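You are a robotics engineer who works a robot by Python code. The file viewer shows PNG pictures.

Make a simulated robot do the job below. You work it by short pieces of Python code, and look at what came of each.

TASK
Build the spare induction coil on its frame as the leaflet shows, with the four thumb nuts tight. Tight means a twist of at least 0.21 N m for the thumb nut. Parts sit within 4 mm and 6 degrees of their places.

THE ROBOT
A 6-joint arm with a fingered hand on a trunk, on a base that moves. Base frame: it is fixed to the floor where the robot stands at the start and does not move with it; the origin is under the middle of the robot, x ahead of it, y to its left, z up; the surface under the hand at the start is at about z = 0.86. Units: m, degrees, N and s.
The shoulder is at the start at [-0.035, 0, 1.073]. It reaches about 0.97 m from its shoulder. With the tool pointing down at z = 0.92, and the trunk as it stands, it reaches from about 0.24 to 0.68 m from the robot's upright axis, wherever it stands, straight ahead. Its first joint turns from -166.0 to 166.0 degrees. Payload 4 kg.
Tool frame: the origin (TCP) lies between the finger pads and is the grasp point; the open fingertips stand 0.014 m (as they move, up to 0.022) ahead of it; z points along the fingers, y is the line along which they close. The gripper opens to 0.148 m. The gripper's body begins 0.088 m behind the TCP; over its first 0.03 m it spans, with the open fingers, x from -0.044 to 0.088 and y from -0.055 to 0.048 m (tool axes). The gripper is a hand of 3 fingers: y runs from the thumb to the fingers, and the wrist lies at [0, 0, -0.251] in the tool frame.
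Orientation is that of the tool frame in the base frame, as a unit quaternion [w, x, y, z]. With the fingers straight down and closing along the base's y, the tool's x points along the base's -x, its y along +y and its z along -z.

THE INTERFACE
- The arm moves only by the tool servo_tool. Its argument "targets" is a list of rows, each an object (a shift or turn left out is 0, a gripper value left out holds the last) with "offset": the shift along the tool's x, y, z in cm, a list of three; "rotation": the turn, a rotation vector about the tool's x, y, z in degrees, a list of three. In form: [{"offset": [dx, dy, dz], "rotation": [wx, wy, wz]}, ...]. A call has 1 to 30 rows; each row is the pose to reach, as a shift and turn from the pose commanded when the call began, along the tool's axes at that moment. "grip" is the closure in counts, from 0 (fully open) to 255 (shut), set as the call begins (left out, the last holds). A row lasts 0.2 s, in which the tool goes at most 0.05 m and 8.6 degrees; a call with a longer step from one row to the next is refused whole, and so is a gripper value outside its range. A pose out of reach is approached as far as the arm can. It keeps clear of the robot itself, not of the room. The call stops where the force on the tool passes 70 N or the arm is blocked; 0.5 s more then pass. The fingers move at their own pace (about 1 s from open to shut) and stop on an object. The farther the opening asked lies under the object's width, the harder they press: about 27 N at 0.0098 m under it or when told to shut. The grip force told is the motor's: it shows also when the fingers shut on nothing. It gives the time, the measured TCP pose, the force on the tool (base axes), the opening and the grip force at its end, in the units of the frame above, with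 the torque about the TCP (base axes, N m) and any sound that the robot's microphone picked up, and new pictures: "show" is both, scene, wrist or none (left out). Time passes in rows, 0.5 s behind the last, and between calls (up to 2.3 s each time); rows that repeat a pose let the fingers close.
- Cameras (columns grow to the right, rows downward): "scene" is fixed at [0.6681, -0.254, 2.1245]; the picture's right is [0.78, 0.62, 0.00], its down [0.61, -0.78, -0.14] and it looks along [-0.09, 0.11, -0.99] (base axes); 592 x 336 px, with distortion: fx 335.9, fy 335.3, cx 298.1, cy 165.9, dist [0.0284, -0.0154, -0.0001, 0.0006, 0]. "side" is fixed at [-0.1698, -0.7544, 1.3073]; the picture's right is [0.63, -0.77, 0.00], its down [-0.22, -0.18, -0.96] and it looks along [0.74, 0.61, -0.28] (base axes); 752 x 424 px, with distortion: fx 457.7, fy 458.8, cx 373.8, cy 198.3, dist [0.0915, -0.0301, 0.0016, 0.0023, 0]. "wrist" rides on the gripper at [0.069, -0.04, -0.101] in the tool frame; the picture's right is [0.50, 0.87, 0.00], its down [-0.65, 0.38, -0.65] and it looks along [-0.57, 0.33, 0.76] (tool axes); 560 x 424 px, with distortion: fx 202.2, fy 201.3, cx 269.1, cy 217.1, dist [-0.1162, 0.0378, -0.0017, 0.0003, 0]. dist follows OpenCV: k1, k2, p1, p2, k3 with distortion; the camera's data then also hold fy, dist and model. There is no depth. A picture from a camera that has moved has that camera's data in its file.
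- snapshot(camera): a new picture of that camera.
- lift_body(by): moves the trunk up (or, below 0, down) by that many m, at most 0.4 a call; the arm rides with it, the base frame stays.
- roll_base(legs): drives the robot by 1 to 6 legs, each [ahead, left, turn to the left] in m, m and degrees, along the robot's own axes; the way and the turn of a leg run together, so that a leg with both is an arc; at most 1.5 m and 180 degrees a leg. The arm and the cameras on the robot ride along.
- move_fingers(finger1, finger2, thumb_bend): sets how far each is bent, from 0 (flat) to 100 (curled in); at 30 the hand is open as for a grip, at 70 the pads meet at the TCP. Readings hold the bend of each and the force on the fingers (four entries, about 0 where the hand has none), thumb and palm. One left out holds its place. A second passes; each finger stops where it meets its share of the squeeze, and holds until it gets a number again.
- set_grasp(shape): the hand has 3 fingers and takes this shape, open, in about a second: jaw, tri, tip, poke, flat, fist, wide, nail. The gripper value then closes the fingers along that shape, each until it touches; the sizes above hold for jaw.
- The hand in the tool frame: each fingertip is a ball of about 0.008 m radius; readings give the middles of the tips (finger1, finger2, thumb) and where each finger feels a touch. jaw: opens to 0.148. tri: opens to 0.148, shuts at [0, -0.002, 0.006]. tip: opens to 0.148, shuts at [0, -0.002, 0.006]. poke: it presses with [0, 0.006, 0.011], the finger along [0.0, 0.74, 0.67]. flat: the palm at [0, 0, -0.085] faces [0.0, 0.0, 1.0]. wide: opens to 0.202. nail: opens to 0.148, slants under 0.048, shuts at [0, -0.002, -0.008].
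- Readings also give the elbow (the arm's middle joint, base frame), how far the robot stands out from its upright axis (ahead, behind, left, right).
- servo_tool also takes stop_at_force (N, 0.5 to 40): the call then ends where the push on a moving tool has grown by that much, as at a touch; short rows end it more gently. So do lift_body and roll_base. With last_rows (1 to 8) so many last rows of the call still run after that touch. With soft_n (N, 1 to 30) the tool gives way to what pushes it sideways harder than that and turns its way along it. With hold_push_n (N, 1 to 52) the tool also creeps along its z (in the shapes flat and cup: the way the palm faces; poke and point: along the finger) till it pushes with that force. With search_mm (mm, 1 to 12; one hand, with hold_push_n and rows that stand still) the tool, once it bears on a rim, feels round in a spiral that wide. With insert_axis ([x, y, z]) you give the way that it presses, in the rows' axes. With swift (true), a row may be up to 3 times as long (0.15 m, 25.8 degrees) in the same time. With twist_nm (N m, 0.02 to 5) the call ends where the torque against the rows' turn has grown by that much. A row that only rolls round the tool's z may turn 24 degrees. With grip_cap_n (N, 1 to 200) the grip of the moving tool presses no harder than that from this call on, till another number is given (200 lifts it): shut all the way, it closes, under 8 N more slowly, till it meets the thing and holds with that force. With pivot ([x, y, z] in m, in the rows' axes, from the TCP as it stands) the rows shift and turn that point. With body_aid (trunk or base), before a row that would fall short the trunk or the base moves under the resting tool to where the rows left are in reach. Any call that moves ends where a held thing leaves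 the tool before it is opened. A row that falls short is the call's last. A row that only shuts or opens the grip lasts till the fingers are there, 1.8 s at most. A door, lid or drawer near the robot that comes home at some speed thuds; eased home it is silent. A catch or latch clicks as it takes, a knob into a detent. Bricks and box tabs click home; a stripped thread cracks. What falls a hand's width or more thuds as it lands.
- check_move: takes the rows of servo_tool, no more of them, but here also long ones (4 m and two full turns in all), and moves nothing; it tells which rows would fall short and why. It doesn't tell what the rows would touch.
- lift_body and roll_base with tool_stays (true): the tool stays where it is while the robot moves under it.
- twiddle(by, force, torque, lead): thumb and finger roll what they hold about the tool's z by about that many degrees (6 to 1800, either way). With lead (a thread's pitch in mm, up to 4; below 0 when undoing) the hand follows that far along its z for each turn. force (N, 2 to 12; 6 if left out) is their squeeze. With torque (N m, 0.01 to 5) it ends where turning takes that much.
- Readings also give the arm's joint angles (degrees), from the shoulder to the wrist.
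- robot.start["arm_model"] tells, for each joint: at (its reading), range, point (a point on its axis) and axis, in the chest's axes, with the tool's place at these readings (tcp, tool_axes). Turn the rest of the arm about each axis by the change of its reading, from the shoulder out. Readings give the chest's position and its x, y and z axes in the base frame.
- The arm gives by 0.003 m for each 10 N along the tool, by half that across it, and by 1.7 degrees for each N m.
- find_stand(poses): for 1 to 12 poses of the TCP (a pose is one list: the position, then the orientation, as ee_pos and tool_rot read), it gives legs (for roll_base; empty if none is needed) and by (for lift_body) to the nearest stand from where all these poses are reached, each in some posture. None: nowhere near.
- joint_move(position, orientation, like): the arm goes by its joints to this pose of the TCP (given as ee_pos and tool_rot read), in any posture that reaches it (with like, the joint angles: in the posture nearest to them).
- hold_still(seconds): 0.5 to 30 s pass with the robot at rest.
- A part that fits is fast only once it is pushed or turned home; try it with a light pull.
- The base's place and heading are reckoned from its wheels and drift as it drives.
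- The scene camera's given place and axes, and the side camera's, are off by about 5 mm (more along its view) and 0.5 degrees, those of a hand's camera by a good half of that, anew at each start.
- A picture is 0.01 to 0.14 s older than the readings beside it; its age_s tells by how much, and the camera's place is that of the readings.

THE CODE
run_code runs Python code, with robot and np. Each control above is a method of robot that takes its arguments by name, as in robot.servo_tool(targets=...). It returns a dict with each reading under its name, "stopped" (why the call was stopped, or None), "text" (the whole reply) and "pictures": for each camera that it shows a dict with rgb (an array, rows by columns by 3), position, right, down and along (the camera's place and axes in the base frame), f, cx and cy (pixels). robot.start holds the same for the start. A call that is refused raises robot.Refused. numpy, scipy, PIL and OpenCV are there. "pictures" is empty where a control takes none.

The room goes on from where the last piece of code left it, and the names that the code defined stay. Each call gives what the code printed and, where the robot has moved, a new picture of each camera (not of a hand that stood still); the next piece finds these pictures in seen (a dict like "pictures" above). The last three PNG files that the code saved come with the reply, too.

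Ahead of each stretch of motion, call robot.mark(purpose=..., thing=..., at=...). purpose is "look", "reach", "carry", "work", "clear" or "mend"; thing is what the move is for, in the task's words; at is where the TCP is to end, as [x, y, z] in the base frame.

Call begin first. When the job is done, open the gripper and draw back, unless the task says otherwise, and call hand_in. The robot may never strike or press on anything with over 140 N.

Request:
begin()

```text
The code runs in /workdir/runs/start0.
time: 0.0
ee_pos: [0.2899, -0.3075, 1.2768]
tool_rot: [0.0, 0.0, 1.0, 0.0]
ft_force: [1.2, -0.4, 0.2]
torque: [-0.04, -0.01, 0.01]
width: 0.148
finger_force: 0.0
shape: jaw
bend: [30.0, 30.0, 30.0]
finger forces: [0.1, 0.0, 0.0, 0.1, 0.0, 0.0]
fingertips: [[0.0712, 0.041, 0.0064], [-0.0709, 0.0414, 0.0066], [0.0002, -0.0824, 0.0059]]
joint angles: [51.7, 5.1, 0.0, 68.5, 7.7, 100.2, -139.9]
elbow: [0.0682, -0.055, 1.4317]
trunk travel left (down, up): [-0.225, 0.092]
robot x, y, heading: [-0.0032, -0.001, 0.1]
stands out: [0.372, 0.302, 0.357, 0.398]
chest position: [-0.0637, -0.0003, 1.0775]
chest axes: [[0.9857, 0.0, -0.1686], [0.0, 1.0, 0.0], [0.1686, 0.0, 0.9857]]
at 0 s; pictures: scene, wrist, side
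```

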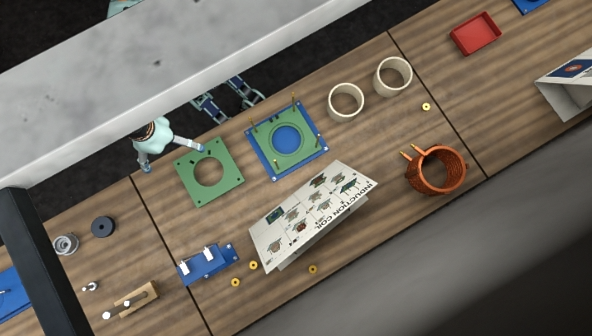

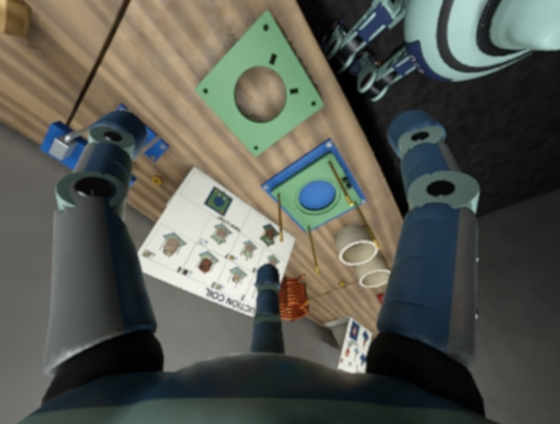

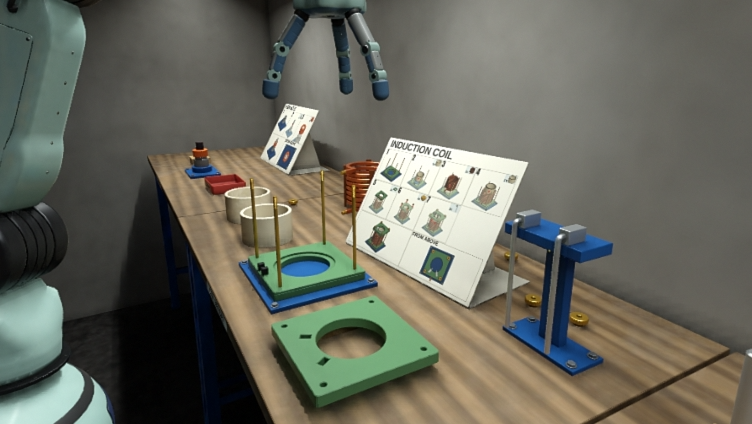

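```python
import numpy as np, cv2, os
from PIL import Image
print(robot.start.keys())
P=robot.start['pictures']
for k,v in P.items():
    print(k,{a:(b if a!='rgb' else b.shape) for a,b in v.items()})
print(robot.start['arm_model'])
def crop(img,box,s,name):
    im=Image.fromarray(img).crop(box)
    im=im.resize((int(im.width*s),int(im.height*s)),Image.LANCZOS); im.save(name); return im
crop(P['side']['rgb'],(335,125,545,320),6,'a.png')
crop(P['scene']['rgb'],(150,40,480,310),4,'b.png')
crop(P['wrist']['rgb'],(120,130,400,340),5,'c.png')
```

```text
dict_keys(['stopped', 'text', 'time', 'ee_pos', 'tool_rot', 'ft_force', 'torque', 'width', 'finger_force', 'shape', 'bend', 'finger forces', 'fingertips', 'joint angles', 'elbow', 'trunk travel left (down, up)', 'robot x, y, heading', 'stands out', 'chest position', 'chest axes', 'pictures', 'arm_model'])
scene {'position': array([ 0.6681, -0.254 ,  2.1245]), 'right': array([0.7847, 0.6199, 0.    ]), 'down': array([ 0.6135, -0.7766, -0.1431]), 'along': array([-0.0887,  0.1123, -0.9897]), 'f': 335.9, 'cx': 298.1, 'cy': 165.9, 'fy': 335.3, 'dist': array([ 0.0284, -0.0154, -0.0001,  0.0006,  0.    ]), 'model': 'radial', 'age_s': 0.089, 'rgb': (336, 592, 3)}
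wrist {'position': array([ 0.2201, -0.3479,  1.3792]), 'right': array([-4.998e-01,  8.661e-01, -1.000e-04]), 'down': array([0.6551, 0.3781, 0.6542]), 'along': array([ 0.5666,  0.3269, -0.7563]), 'f': 202.2, 'cx': 269.1, 'cy': 217.1, 'fy': 201.3, 'dist': array([-0.1162,  0.0378, -0.0017,  0.0003,  0.    ]), 'model': 'radial', 'age_s': 0.087, 'rgb': (424, 560, 3)}
side {'position': array([-0.1698, -0.7544,  1.3073]), 'right': array([ 0.6329, -0.7742,  0.    ]), 'down': array([-0.2152, -0.1759, -0.9606]), 'along': array([ 0.7437,  0.608 , -0.2779]), 'f': 457.7, 'cx': 373.8, 'cy': 198.3, 'fy': 458.8, 'dist': array([ 0.0915, -0.0301,  0.0016,  0.0023,  0.    ]), 'model': 'radial', 'age_s': 0.09, 'rgb': (424, 752, 3)}
{'at': [51.69, 5.07, 0.0, 68.55, 7.75, 100.21, -139.91], 'range': [[-164.0, 164.0], [-84.0, 118.0], [0.0, 0.0], [2.0, 147.0], [-164.0, 164.0], [-115.0, 115.0], [-172.0, 172.0]], 'point': [[0.03, 0.0, -0.1675], [0.03, 0.0, 0.0], [0.0362, -0.0078, 0.1119], [0.074, -0.0557, 0.3696], [0.1331, -0.1305, 0.4372], [0.2729, -0.3075, 0.5035], [0.2847, -0.3075, 0.4345]], 'axis': [[0.0, 0.0, -1.0], [0.7847, 0.6199, 0.0], [0.0, 0.0, 0.0], [0.7847, 0.6199, 0.0], [0.5947, -0.7528, 0.282], [0.754, 0.6441, 0.1294], [0.1692, -0.0001, -0.9856]], 'slides': [False, False, False, False, False, False, False], 'tcp': [0.3153, -0.3075, 0.2564], 'tool_axes': [[-0.9856, -0.0002, -0.1692], [-0.0002, 1.0, -0.0001], [0.1692, -0.0001, -0.9856]]}
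at 0 s; pictures: a.png, b.png, c.png
```

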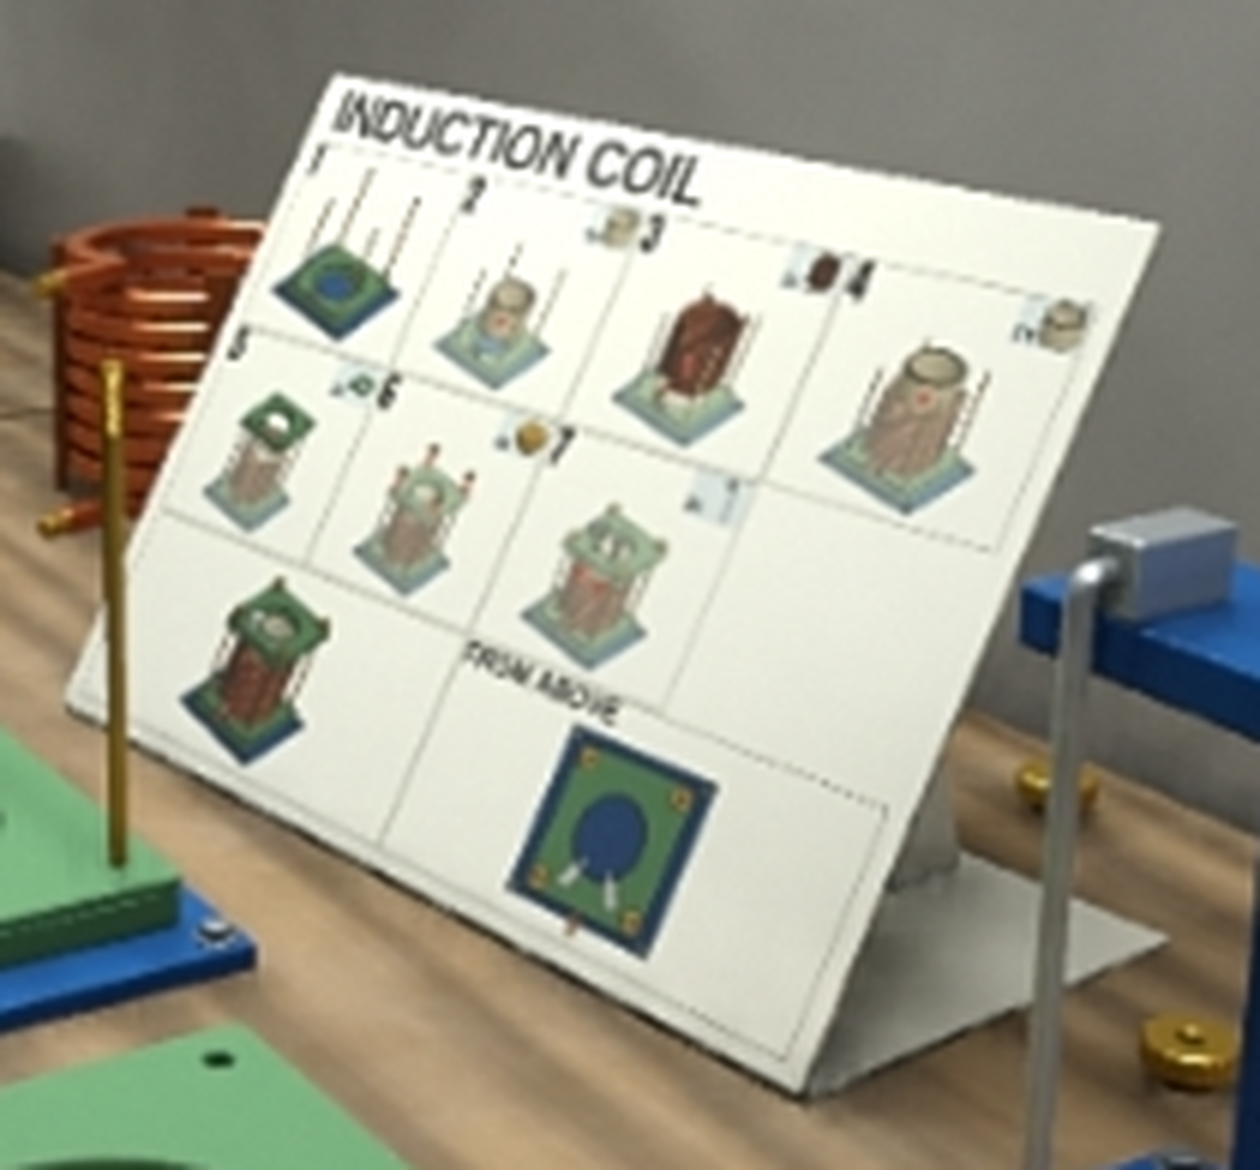

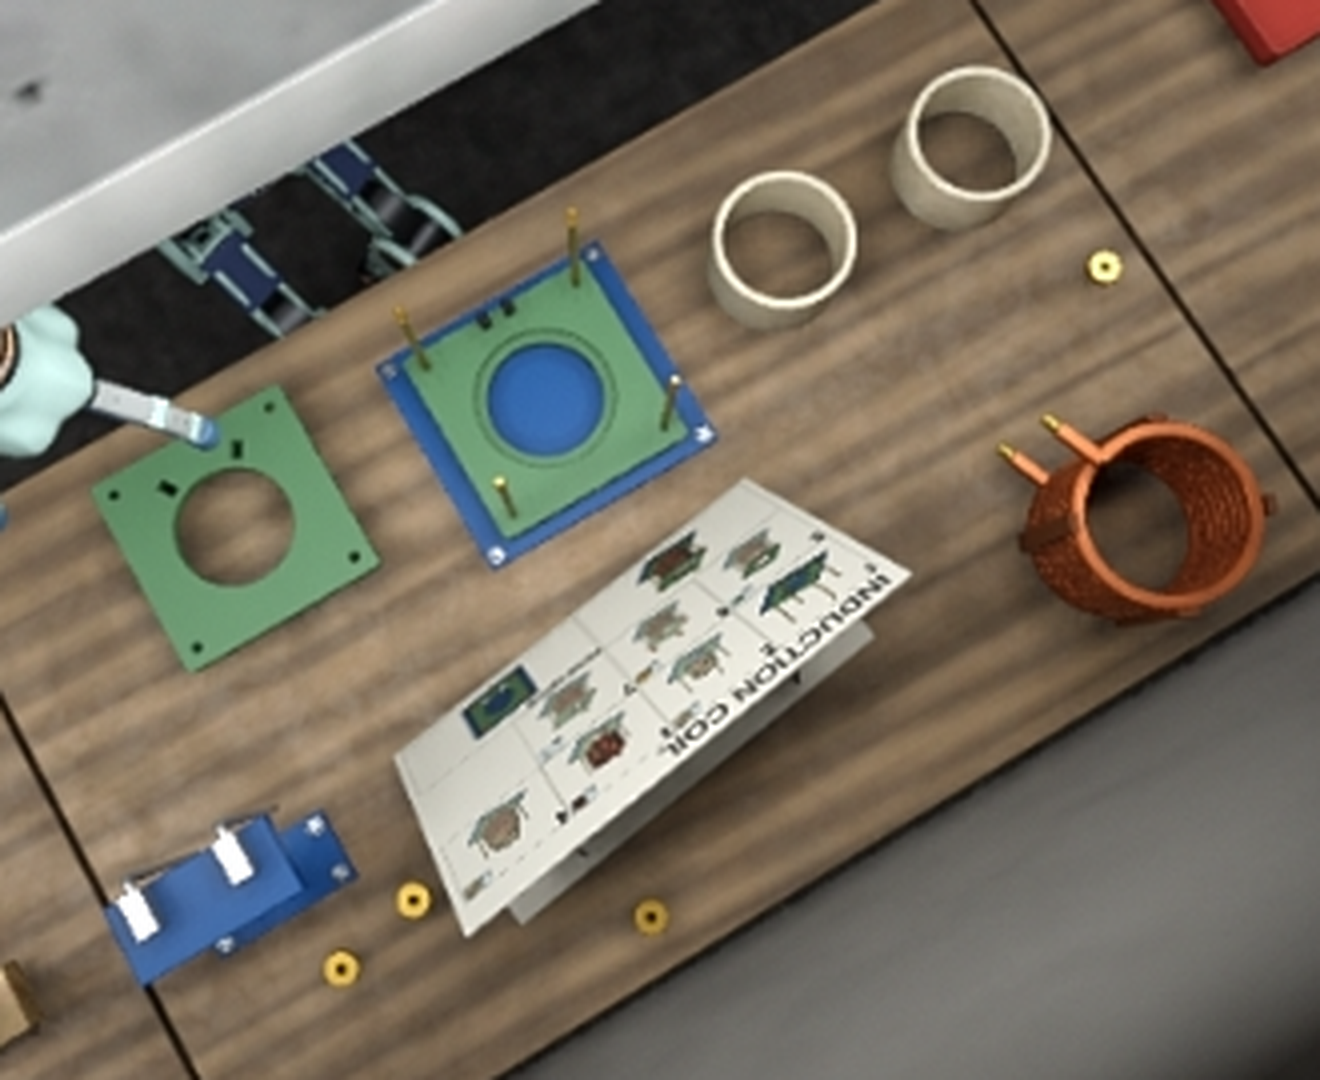

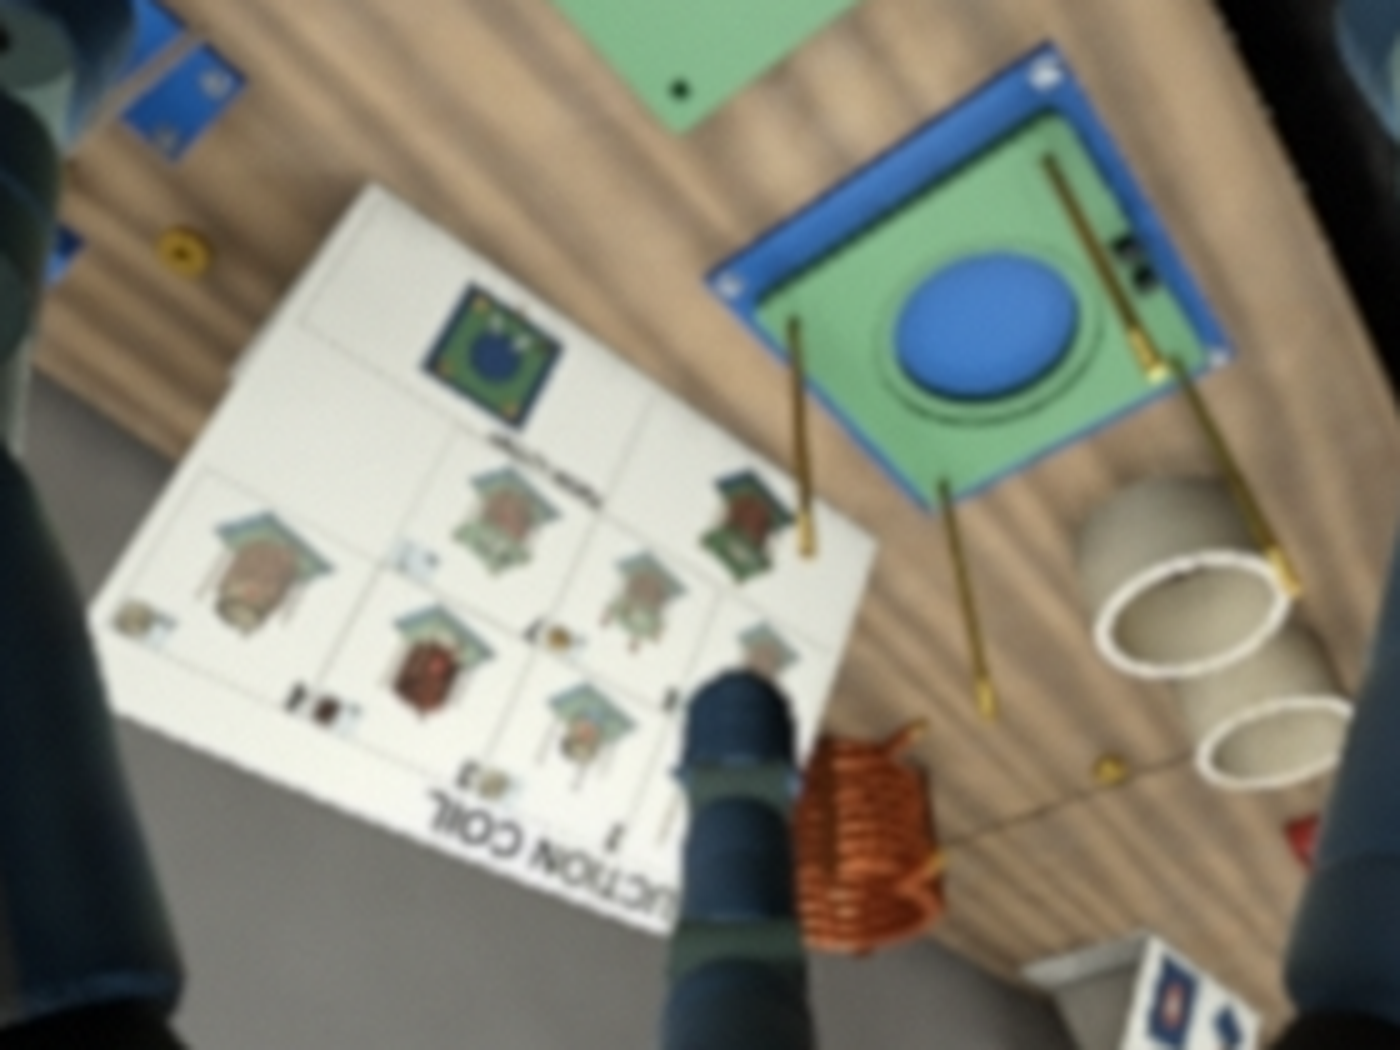

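```python
def snap(cam,n=1):
    acc=None
    for i in range(n):
        r=robot.snapshot(camera=cam)
        p=r['pictures'][cam] if 'pictures' in r else r
        a=p['rgb'].astype(np.float64)
        acc=a if acc is None else acc+a
    q=dict(p); q['rgb']=np.clip(acc/n+0.5,0,255).astype(np.uint8); q['f64']=acc/n
    return q
S0={c:snap(c,8) for c in ['side','scene','wrist']}
im=S0['side']['rgb']
src=np.float32([[335+335/6,125+73/6],[335+1160/6,125+224/6],[335+803/6,125+1093/6],[335+66/6,125+705/6]])-0.5
dst=np.float32([[0,0],[1500,0],[1500,1060],[0,1060]])
H=cv2.getPerspectiveTransform(src,dst)
w=cv2.warpPerspective(im,H,(1500,1060),flags=cv2.INTER_LANCZOS4)
Image.fromarray(w).save('a.png')
crop(S0['side']['rgb'],(480,190,640,390),6,'b.png')
crop(S0['side']['rgb'],(200,150,450,420),5,'c.png')
print(robot.snapshot(camera='side').keys())
```

```text
dict_keys(['stopped', 'text', 'taken', 'pictures'])
at 0 s; pictures: a.png, b.png, c.png
```

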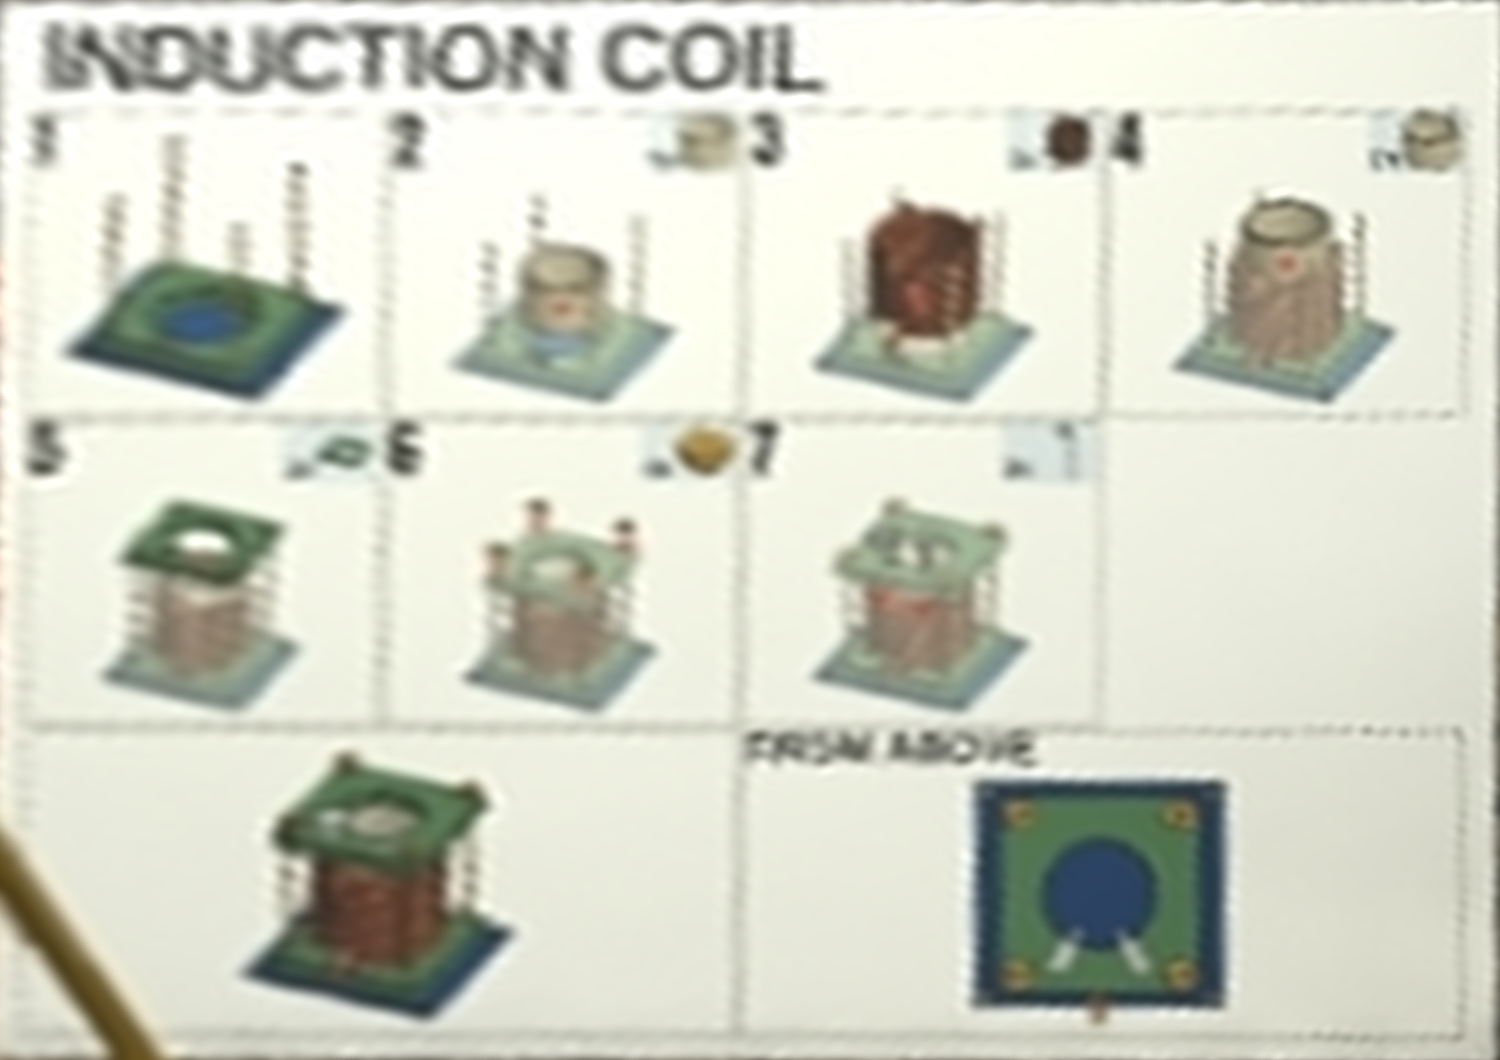

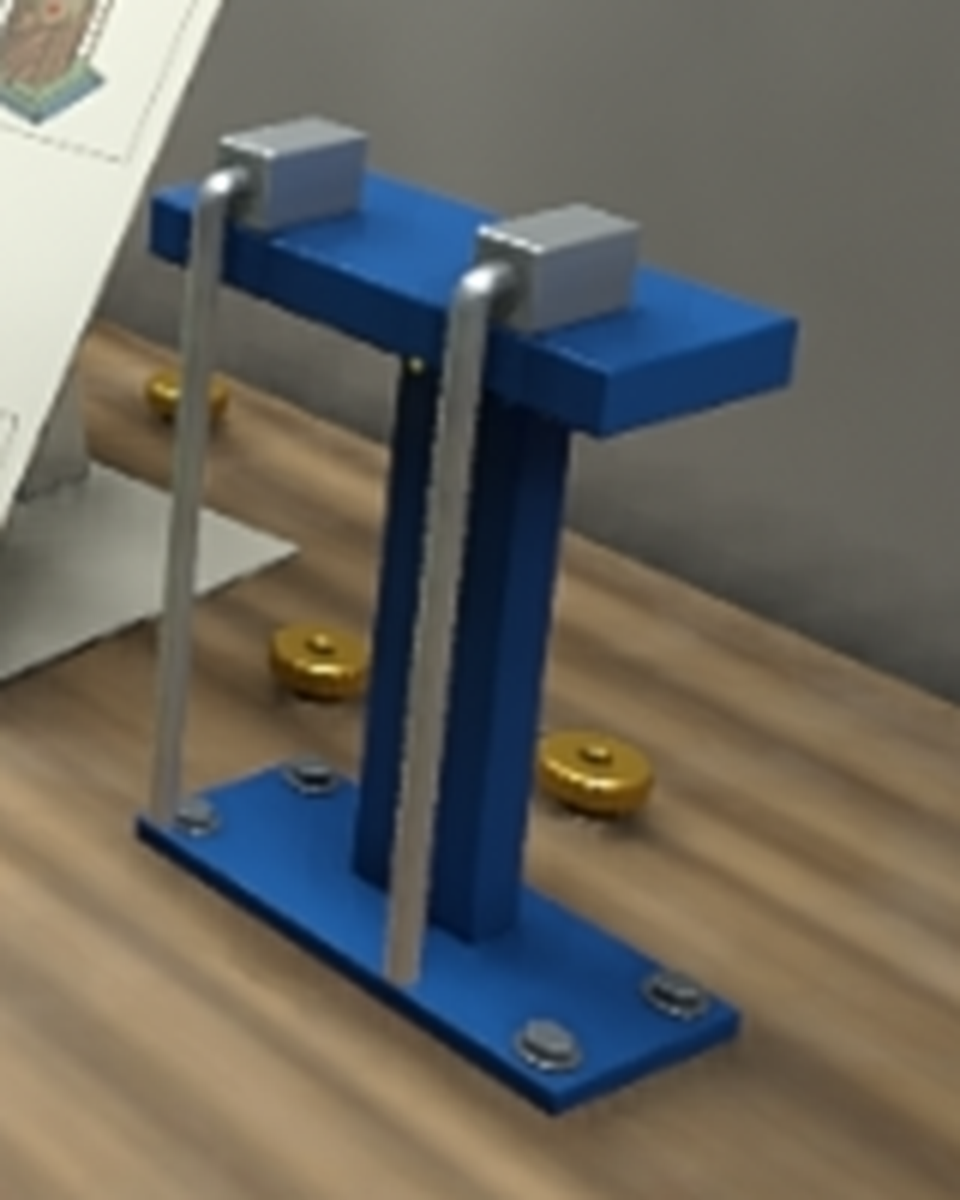

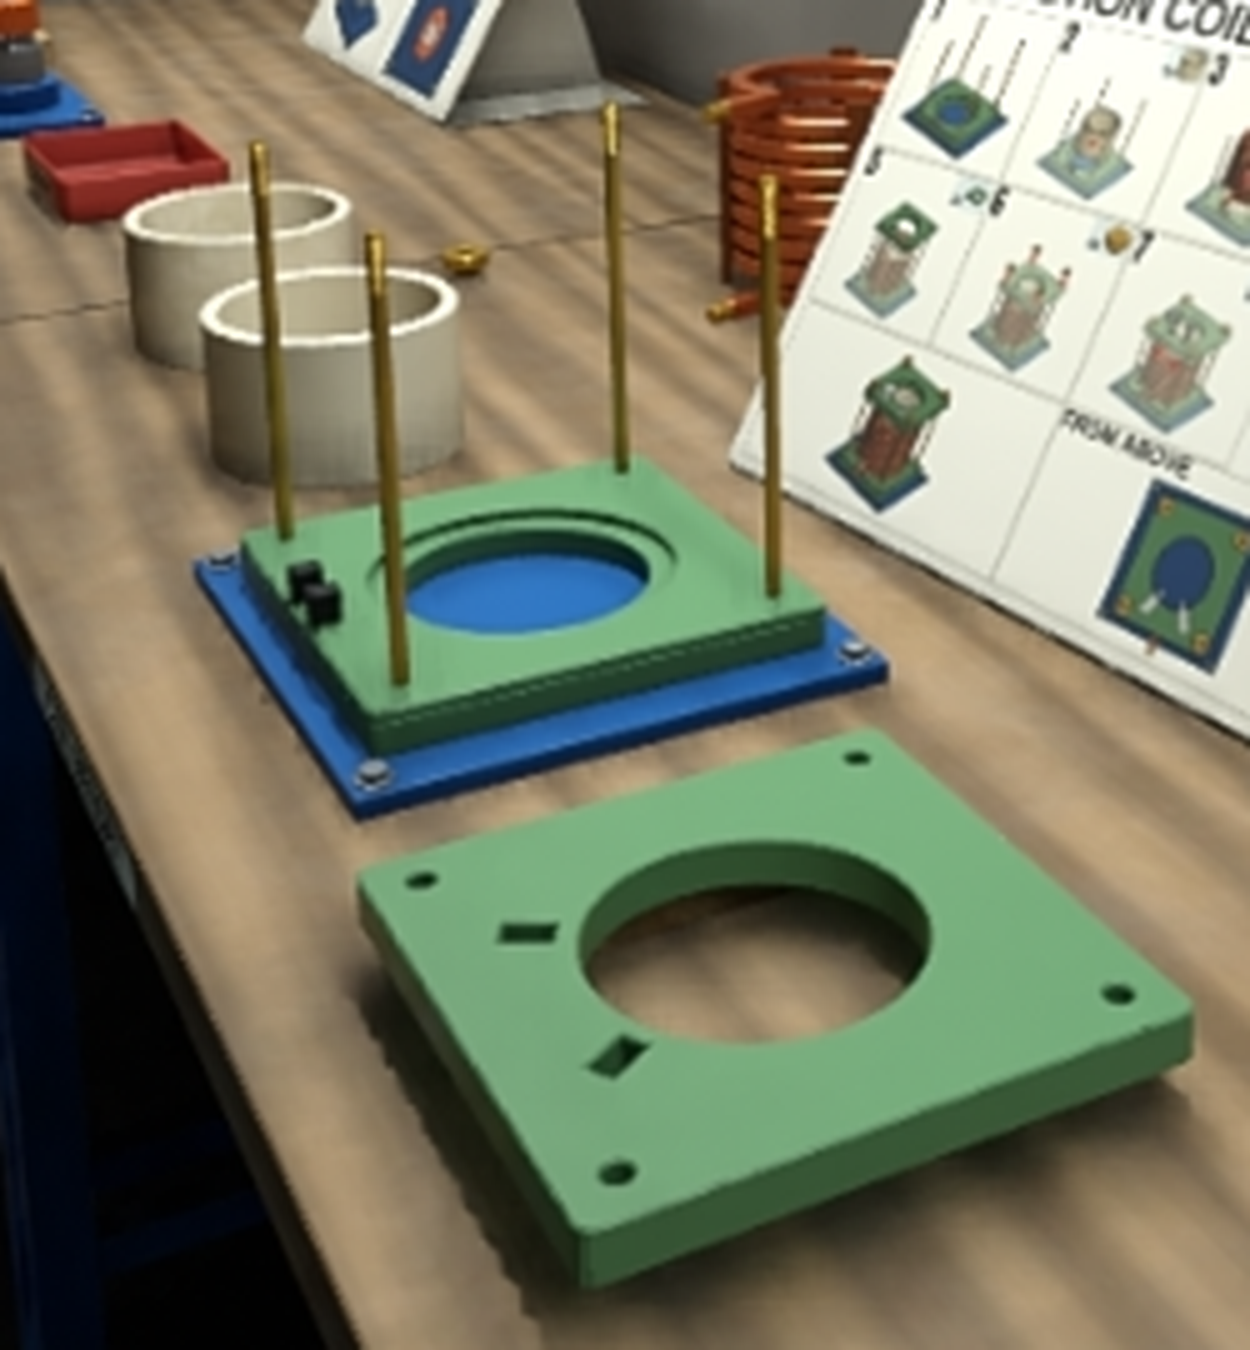

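```python
from scipy.spatial.transform import Rotation as Rot
from scipy.optimize import least_squares
def camR(c): 
    R=np.array([c['right'],c['down'],c['along']],float)
    u,s,vt=np.linalg.svd(R); return u@vt
def Kmat(c): return np.array([[c['f'],0,c['cx']],[0,c['fy'],c['cy']],[0,0,1.]])
def proj(c,X):
    X=np.atleast_2d(np.asarray(X,float))
    Y=(X-c['position'])@camR(c).T
    x=Y[:,0]/Y[:,2]; y=Y[:,1]/Y[:,2]
    k1,k2,p1,p2,k3=c['dist']; r2=x*x+y*y
    d=1+k1*r2+k2*r2**2+k3*r2**3
    xd=x*d+2*p1*x*y+p2*(r2+2*x*x); yd=y*d+p1*(r2+2*y*y)+2*p2*x*y
    return np.stack([c['f']*xd+c['cx'],c['fy']*yd+c['cy']],1)
def ray(c,uv):
    uv=np.asarray(uv,float).reshape(-1,1,2)
    n=cv2.undistortPointsIter(uv,Kmat(c),np.asarray(c['dist'],float),None,None,(3,100,1e-9)).reshape(-1,2)
    d=np.c_[n,np.ones(len(n))]@camR(c)
    return d/np.linalg.norm(d,axis=1,keepdims=True)
def onz(c,uv,z):
    d=ray(c,uv); t=(z-c['position'][2])/d[:,2]
    return c['position']+d*t[:,None]
def tri(obs):
    A=np.zeros((3,3)); b=np.zeros(3)
    for c,uv in obs:
        d=ray(c,uv)[0]; M=np.eye(3)-np.outer(d,d); A+=M; b+=M@c['position']
    X=np.linalg.solve(A,b)
    return X,[np.round(proj(c,X)[0]-uv,2) for c,uv in obs]
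from PIL import ImageDraw
def zoom(c,box,s,name,pts=None,grid=10,lines=None,gain=1.0,gamma=1.0):
    img=c['rgb'] if isinstance(c,dict) else c
    if gain!=1.0 or gamma!=1.0: img=np.clip(255*(gain*img/255.)**gamma,0,255).astype(np.uint8)
    im=Image.fromarray(img).crop(box); im=im.resize((int(im.width*s),int(im.height*s)),Image.BICUBIC)
    d=ImageDraw.Draw(im)
    f=lambda u,v:((u+0.5-box[0])*s,(v+0.5-box[1])*s)
    if grid:
        for u in range((box[0]//grid+1)*grid,box[2],grid):
            x=f(u,0)[0]; d.line([(x,0),(x,8)],fill=(255,255,0)); d.text((x+2,8),str(u),fill=(255,255,0))
        for v in range((box[1]//grid+1)*grid,box[3],grid):
            y=f(0,v)[1]; d.line([(0,y),(8,y)],fill=(255,255,0)); d.text((10,y-5),str(v),fill=(255,255,0))
    if pts is not None:
        for u,v in pts:
            x,y=f(u,v); d.line([(x-5,y),(x+5,y)],fill=(255,0,255)); d.line([(x,y-5),(x,y+5)],fill=(255,0,255))
    if lines is not None:
        for L in lines:
            d.line([f(u,v) for u,v in L],fill=(255,0,255),width=1)
    if name: im.save(name)
    return im
def unz(box,s,x,y): return np.array([x/s+box[0]-0.5,y/s+box[1]-0.5])
np.set_printoptions(precision=4,suppress=True,linewidth=160)
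zoom(S0['scene'],(235,80,345,190),10,'a.png')
zoom(S0['scene'],(160,120,270,230),10,'b.png')
zoom(S0['scene'],(390,90,490,210),10,'c.png')
```

```text
at 0 s; pictures: a.png, b.png, c.png
```

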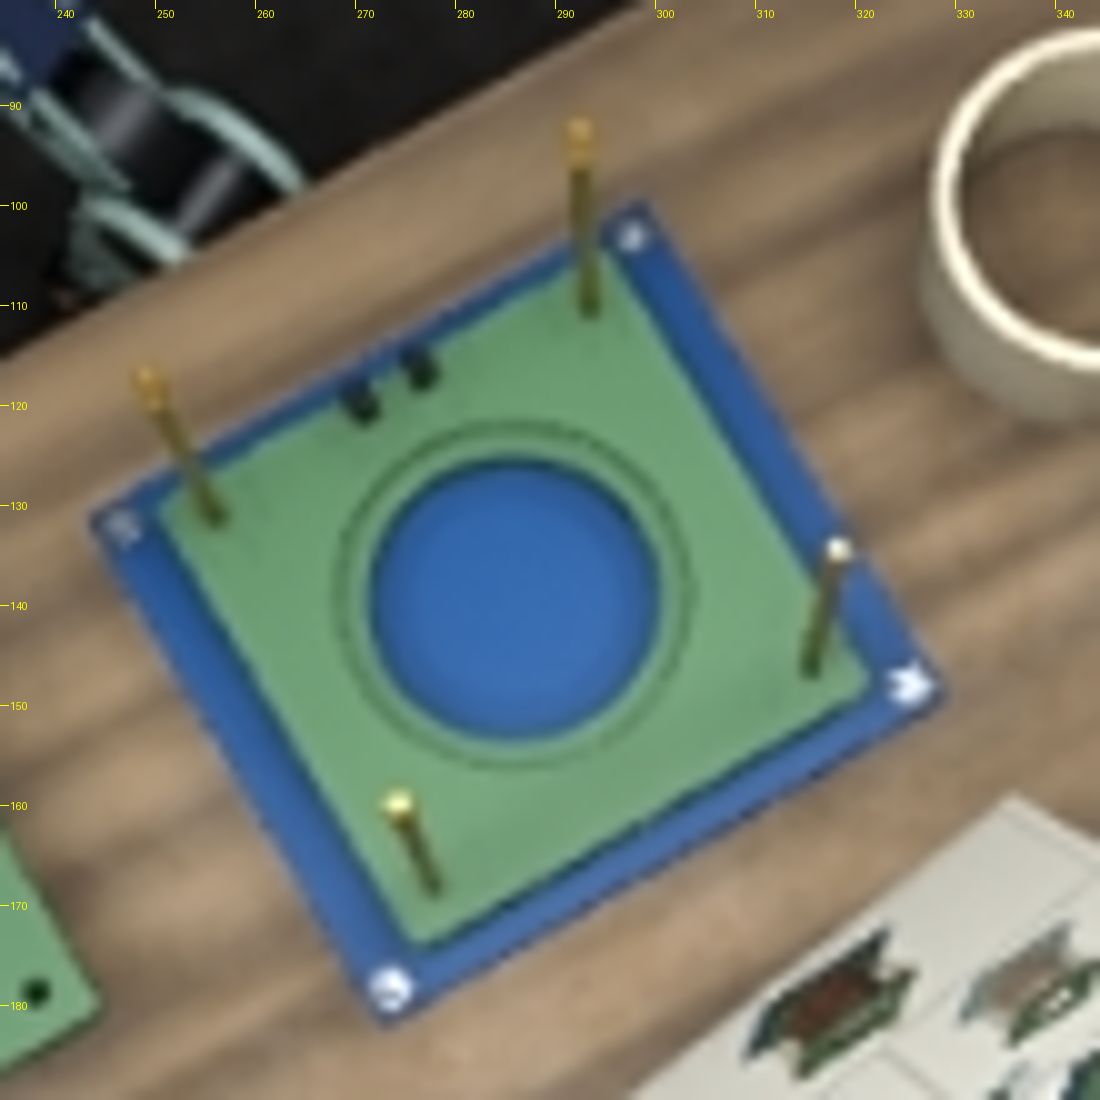

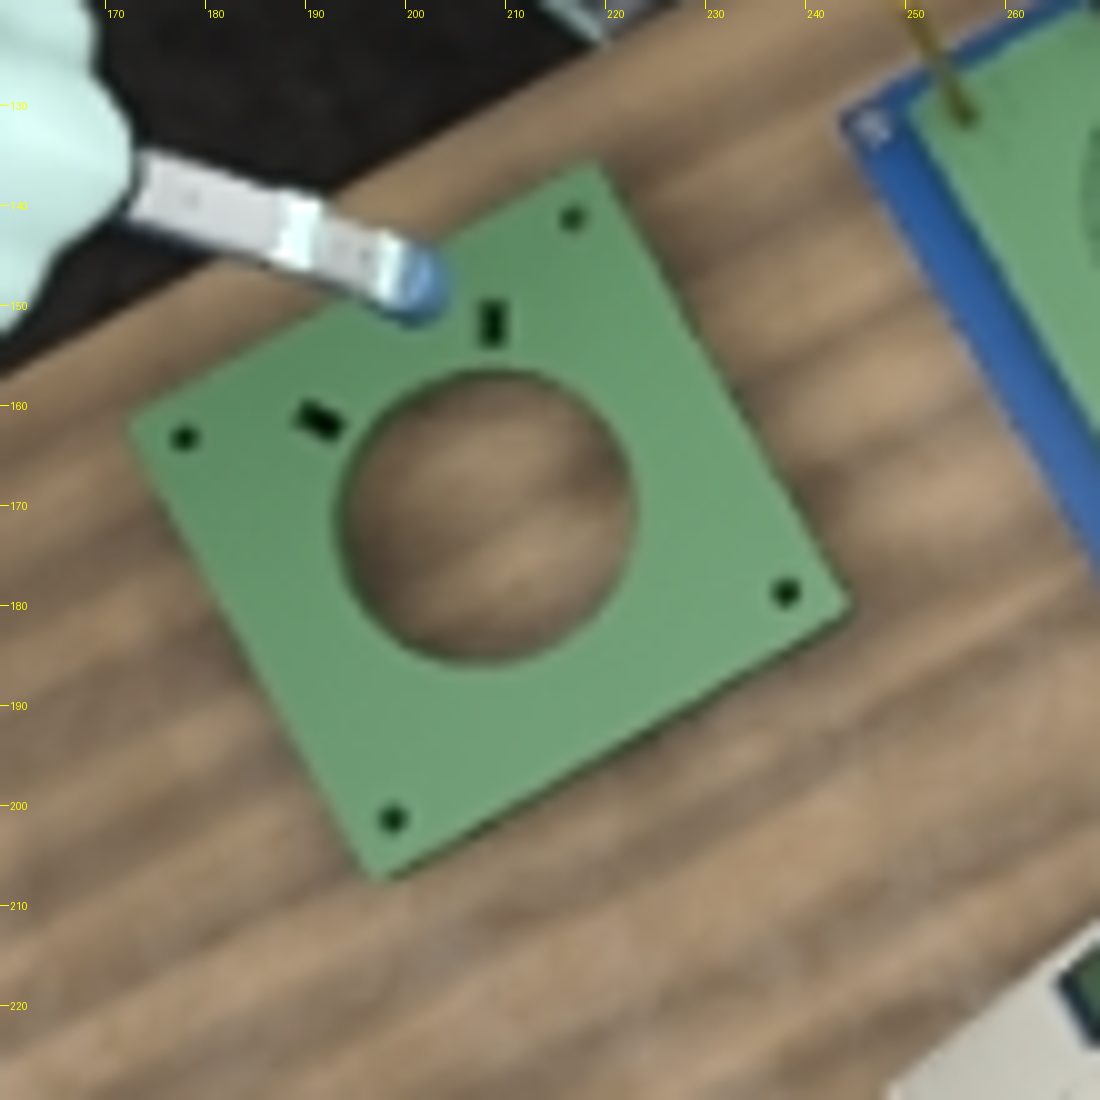

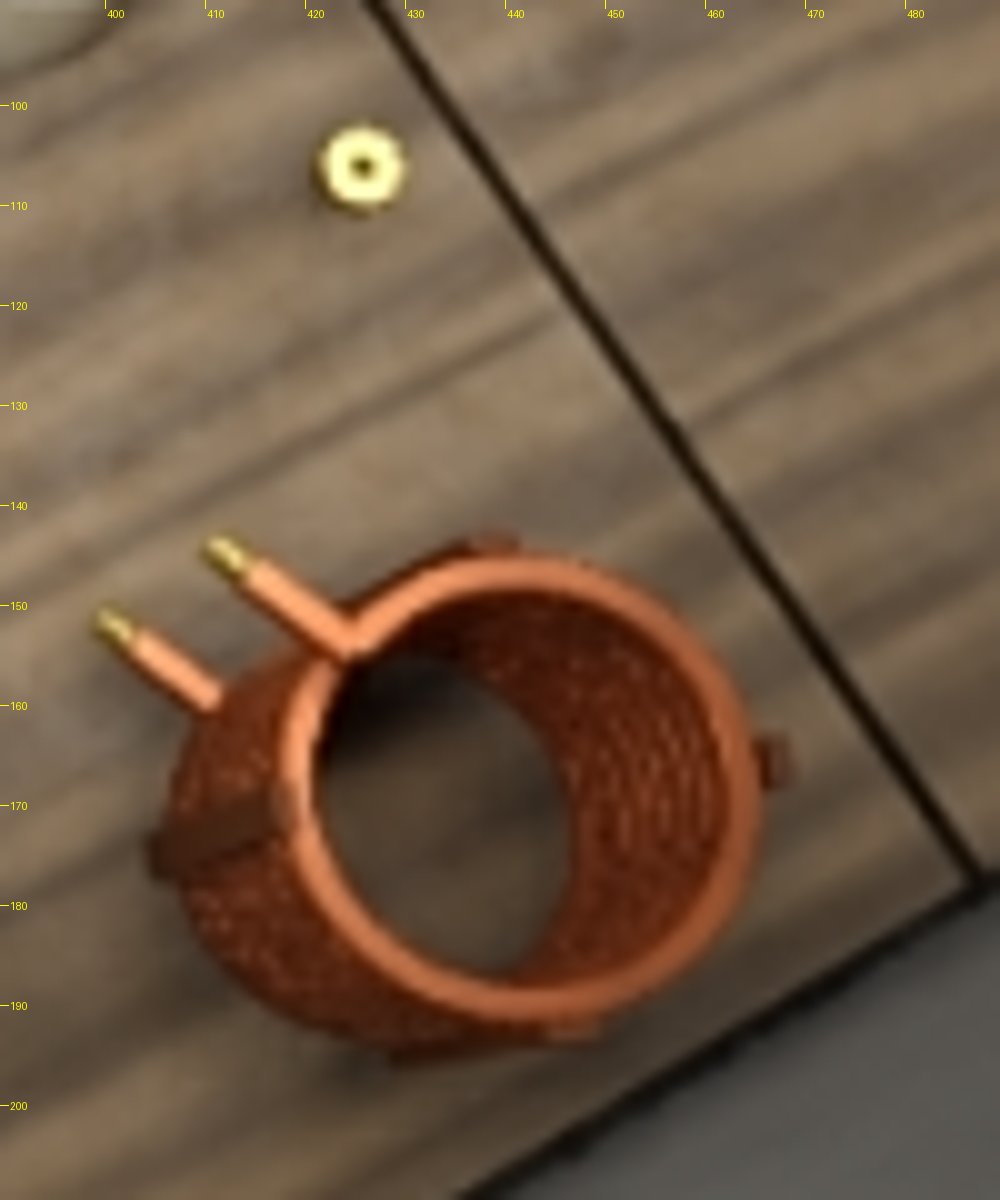

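```python
zoom(S0['side'],(230,160,390,320),8,'a.png')
zoom(S0['side'],(260,285,450,415),7,'b.png')
zoom(S0['wrist'],(185,0,395,290),5,'c.png')
```

```text
at 0 s; pictures: a.png, b.png, c.png
```

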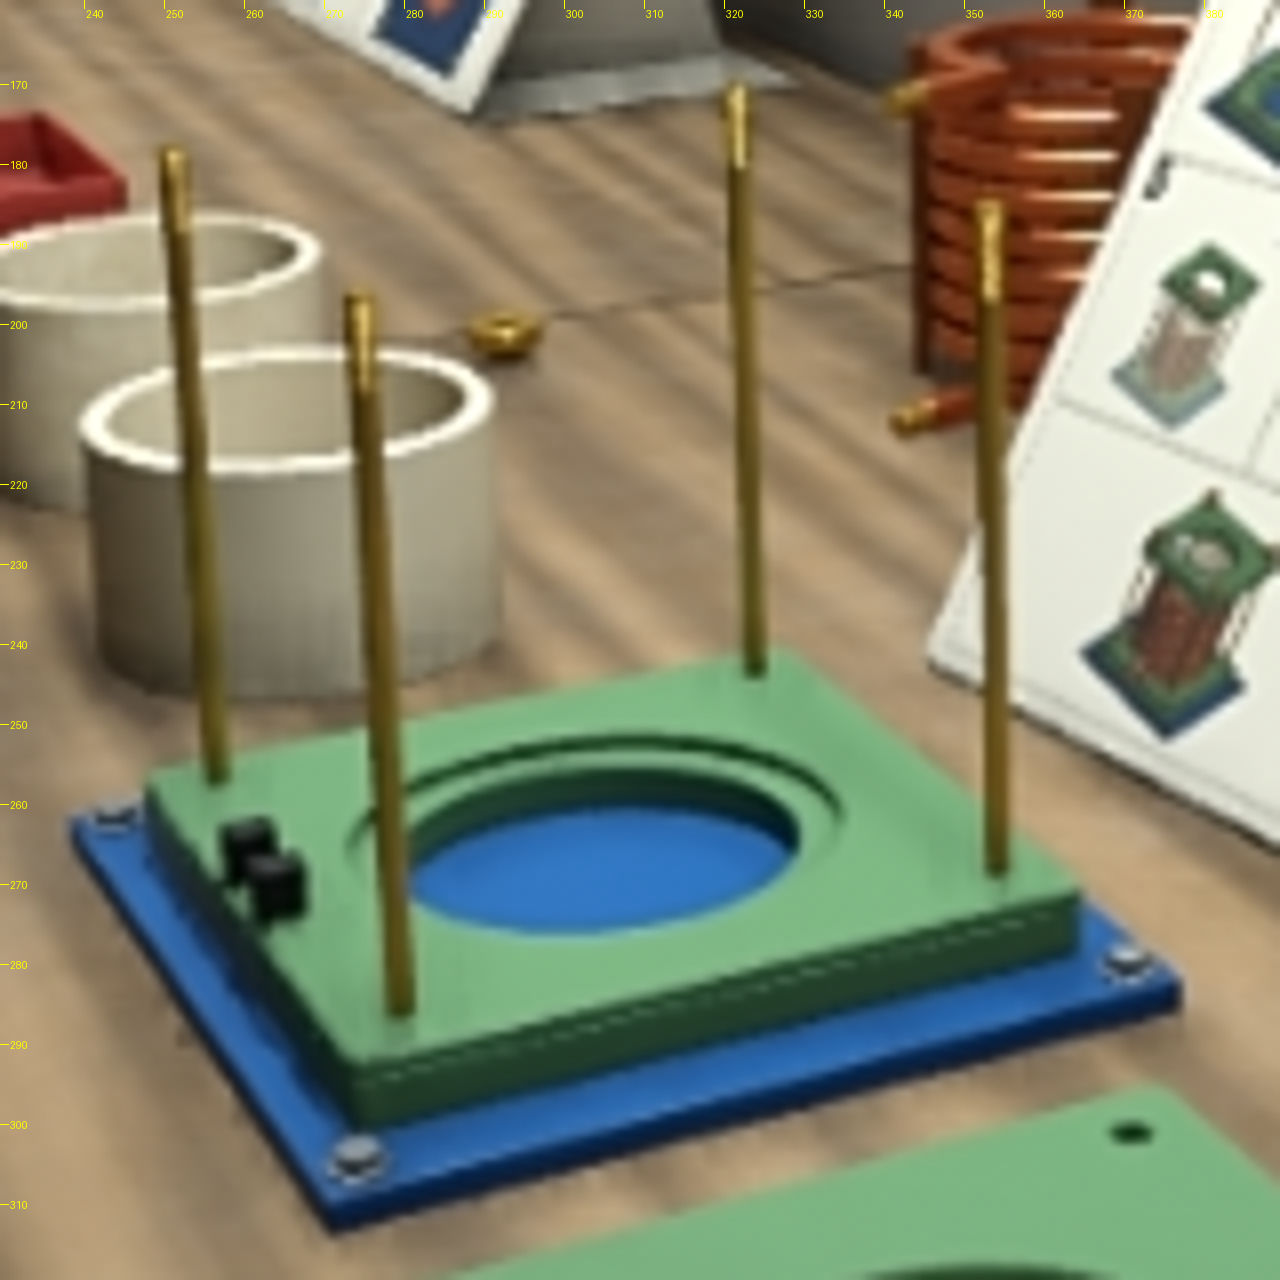

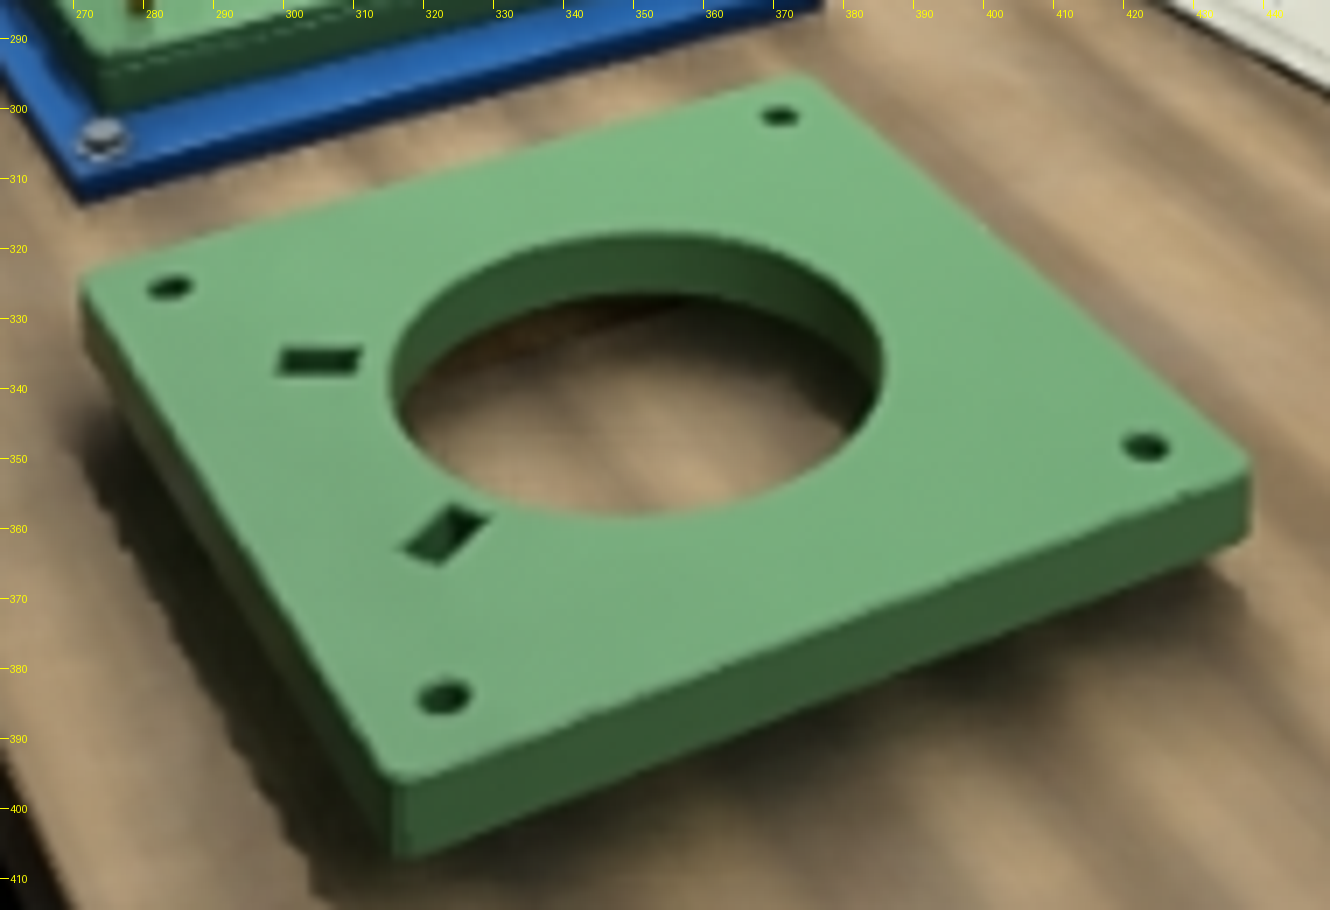

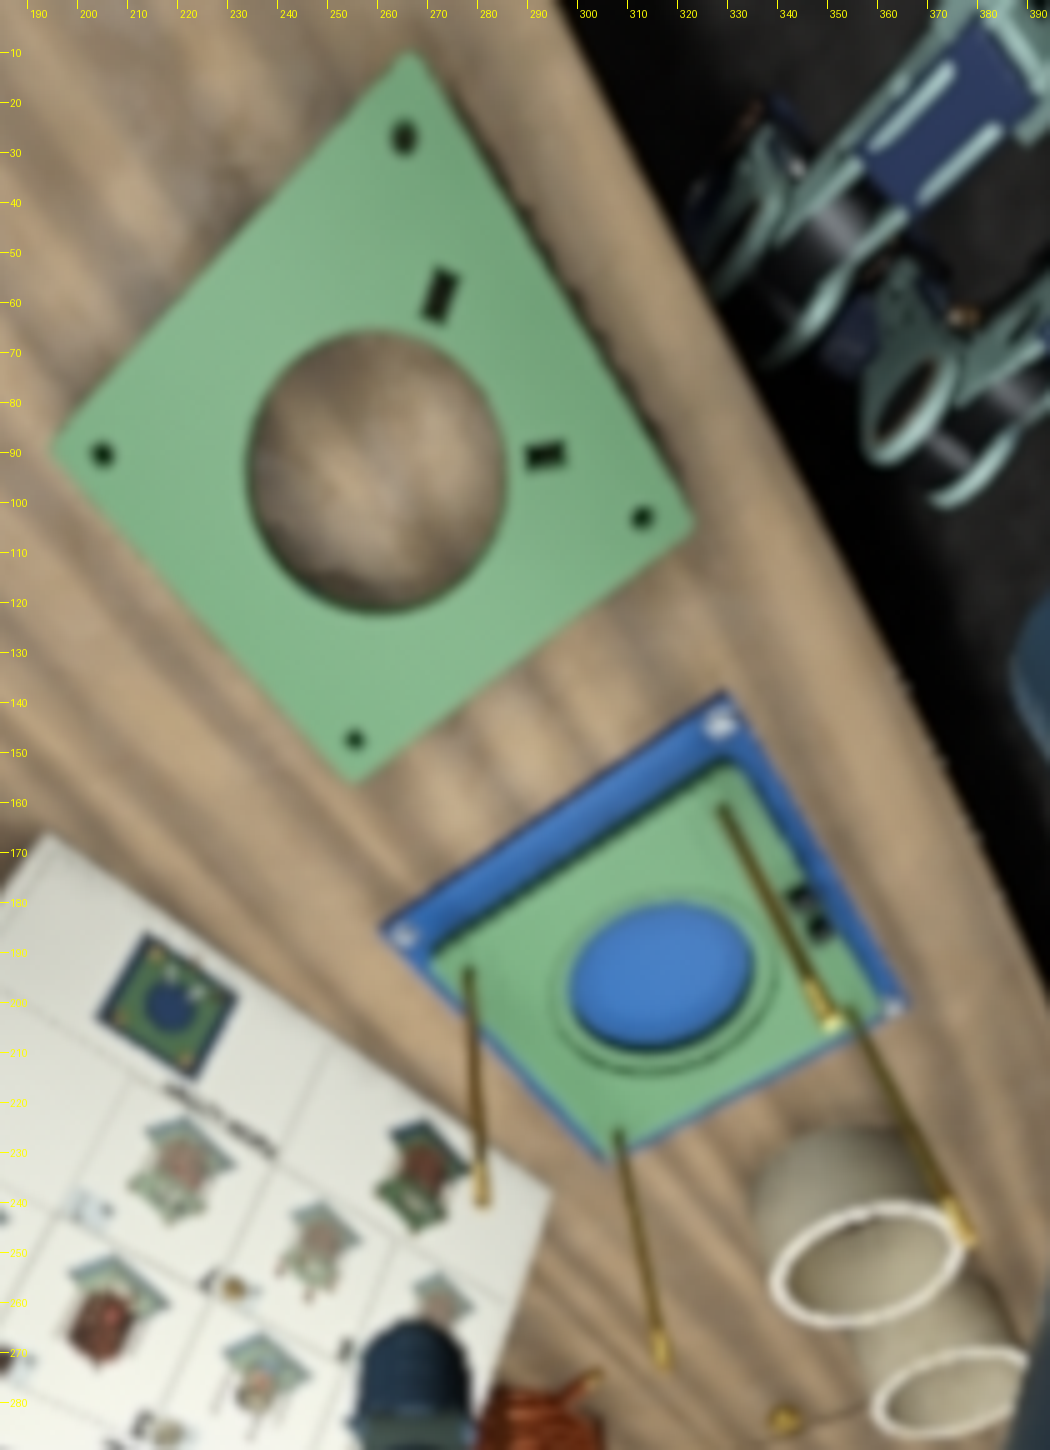

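```python
zoom(S0['scene'],(165,225,335,305),8,'a.png')
zoom(S0['scene'],(315,45,445,135),10,'b.png')
zoom(S0['scene'],(0,0,592,336),2.7,'c.png',grid=50)
```

```text
at 0 s; pictures: a.png, b.png, c.png
```

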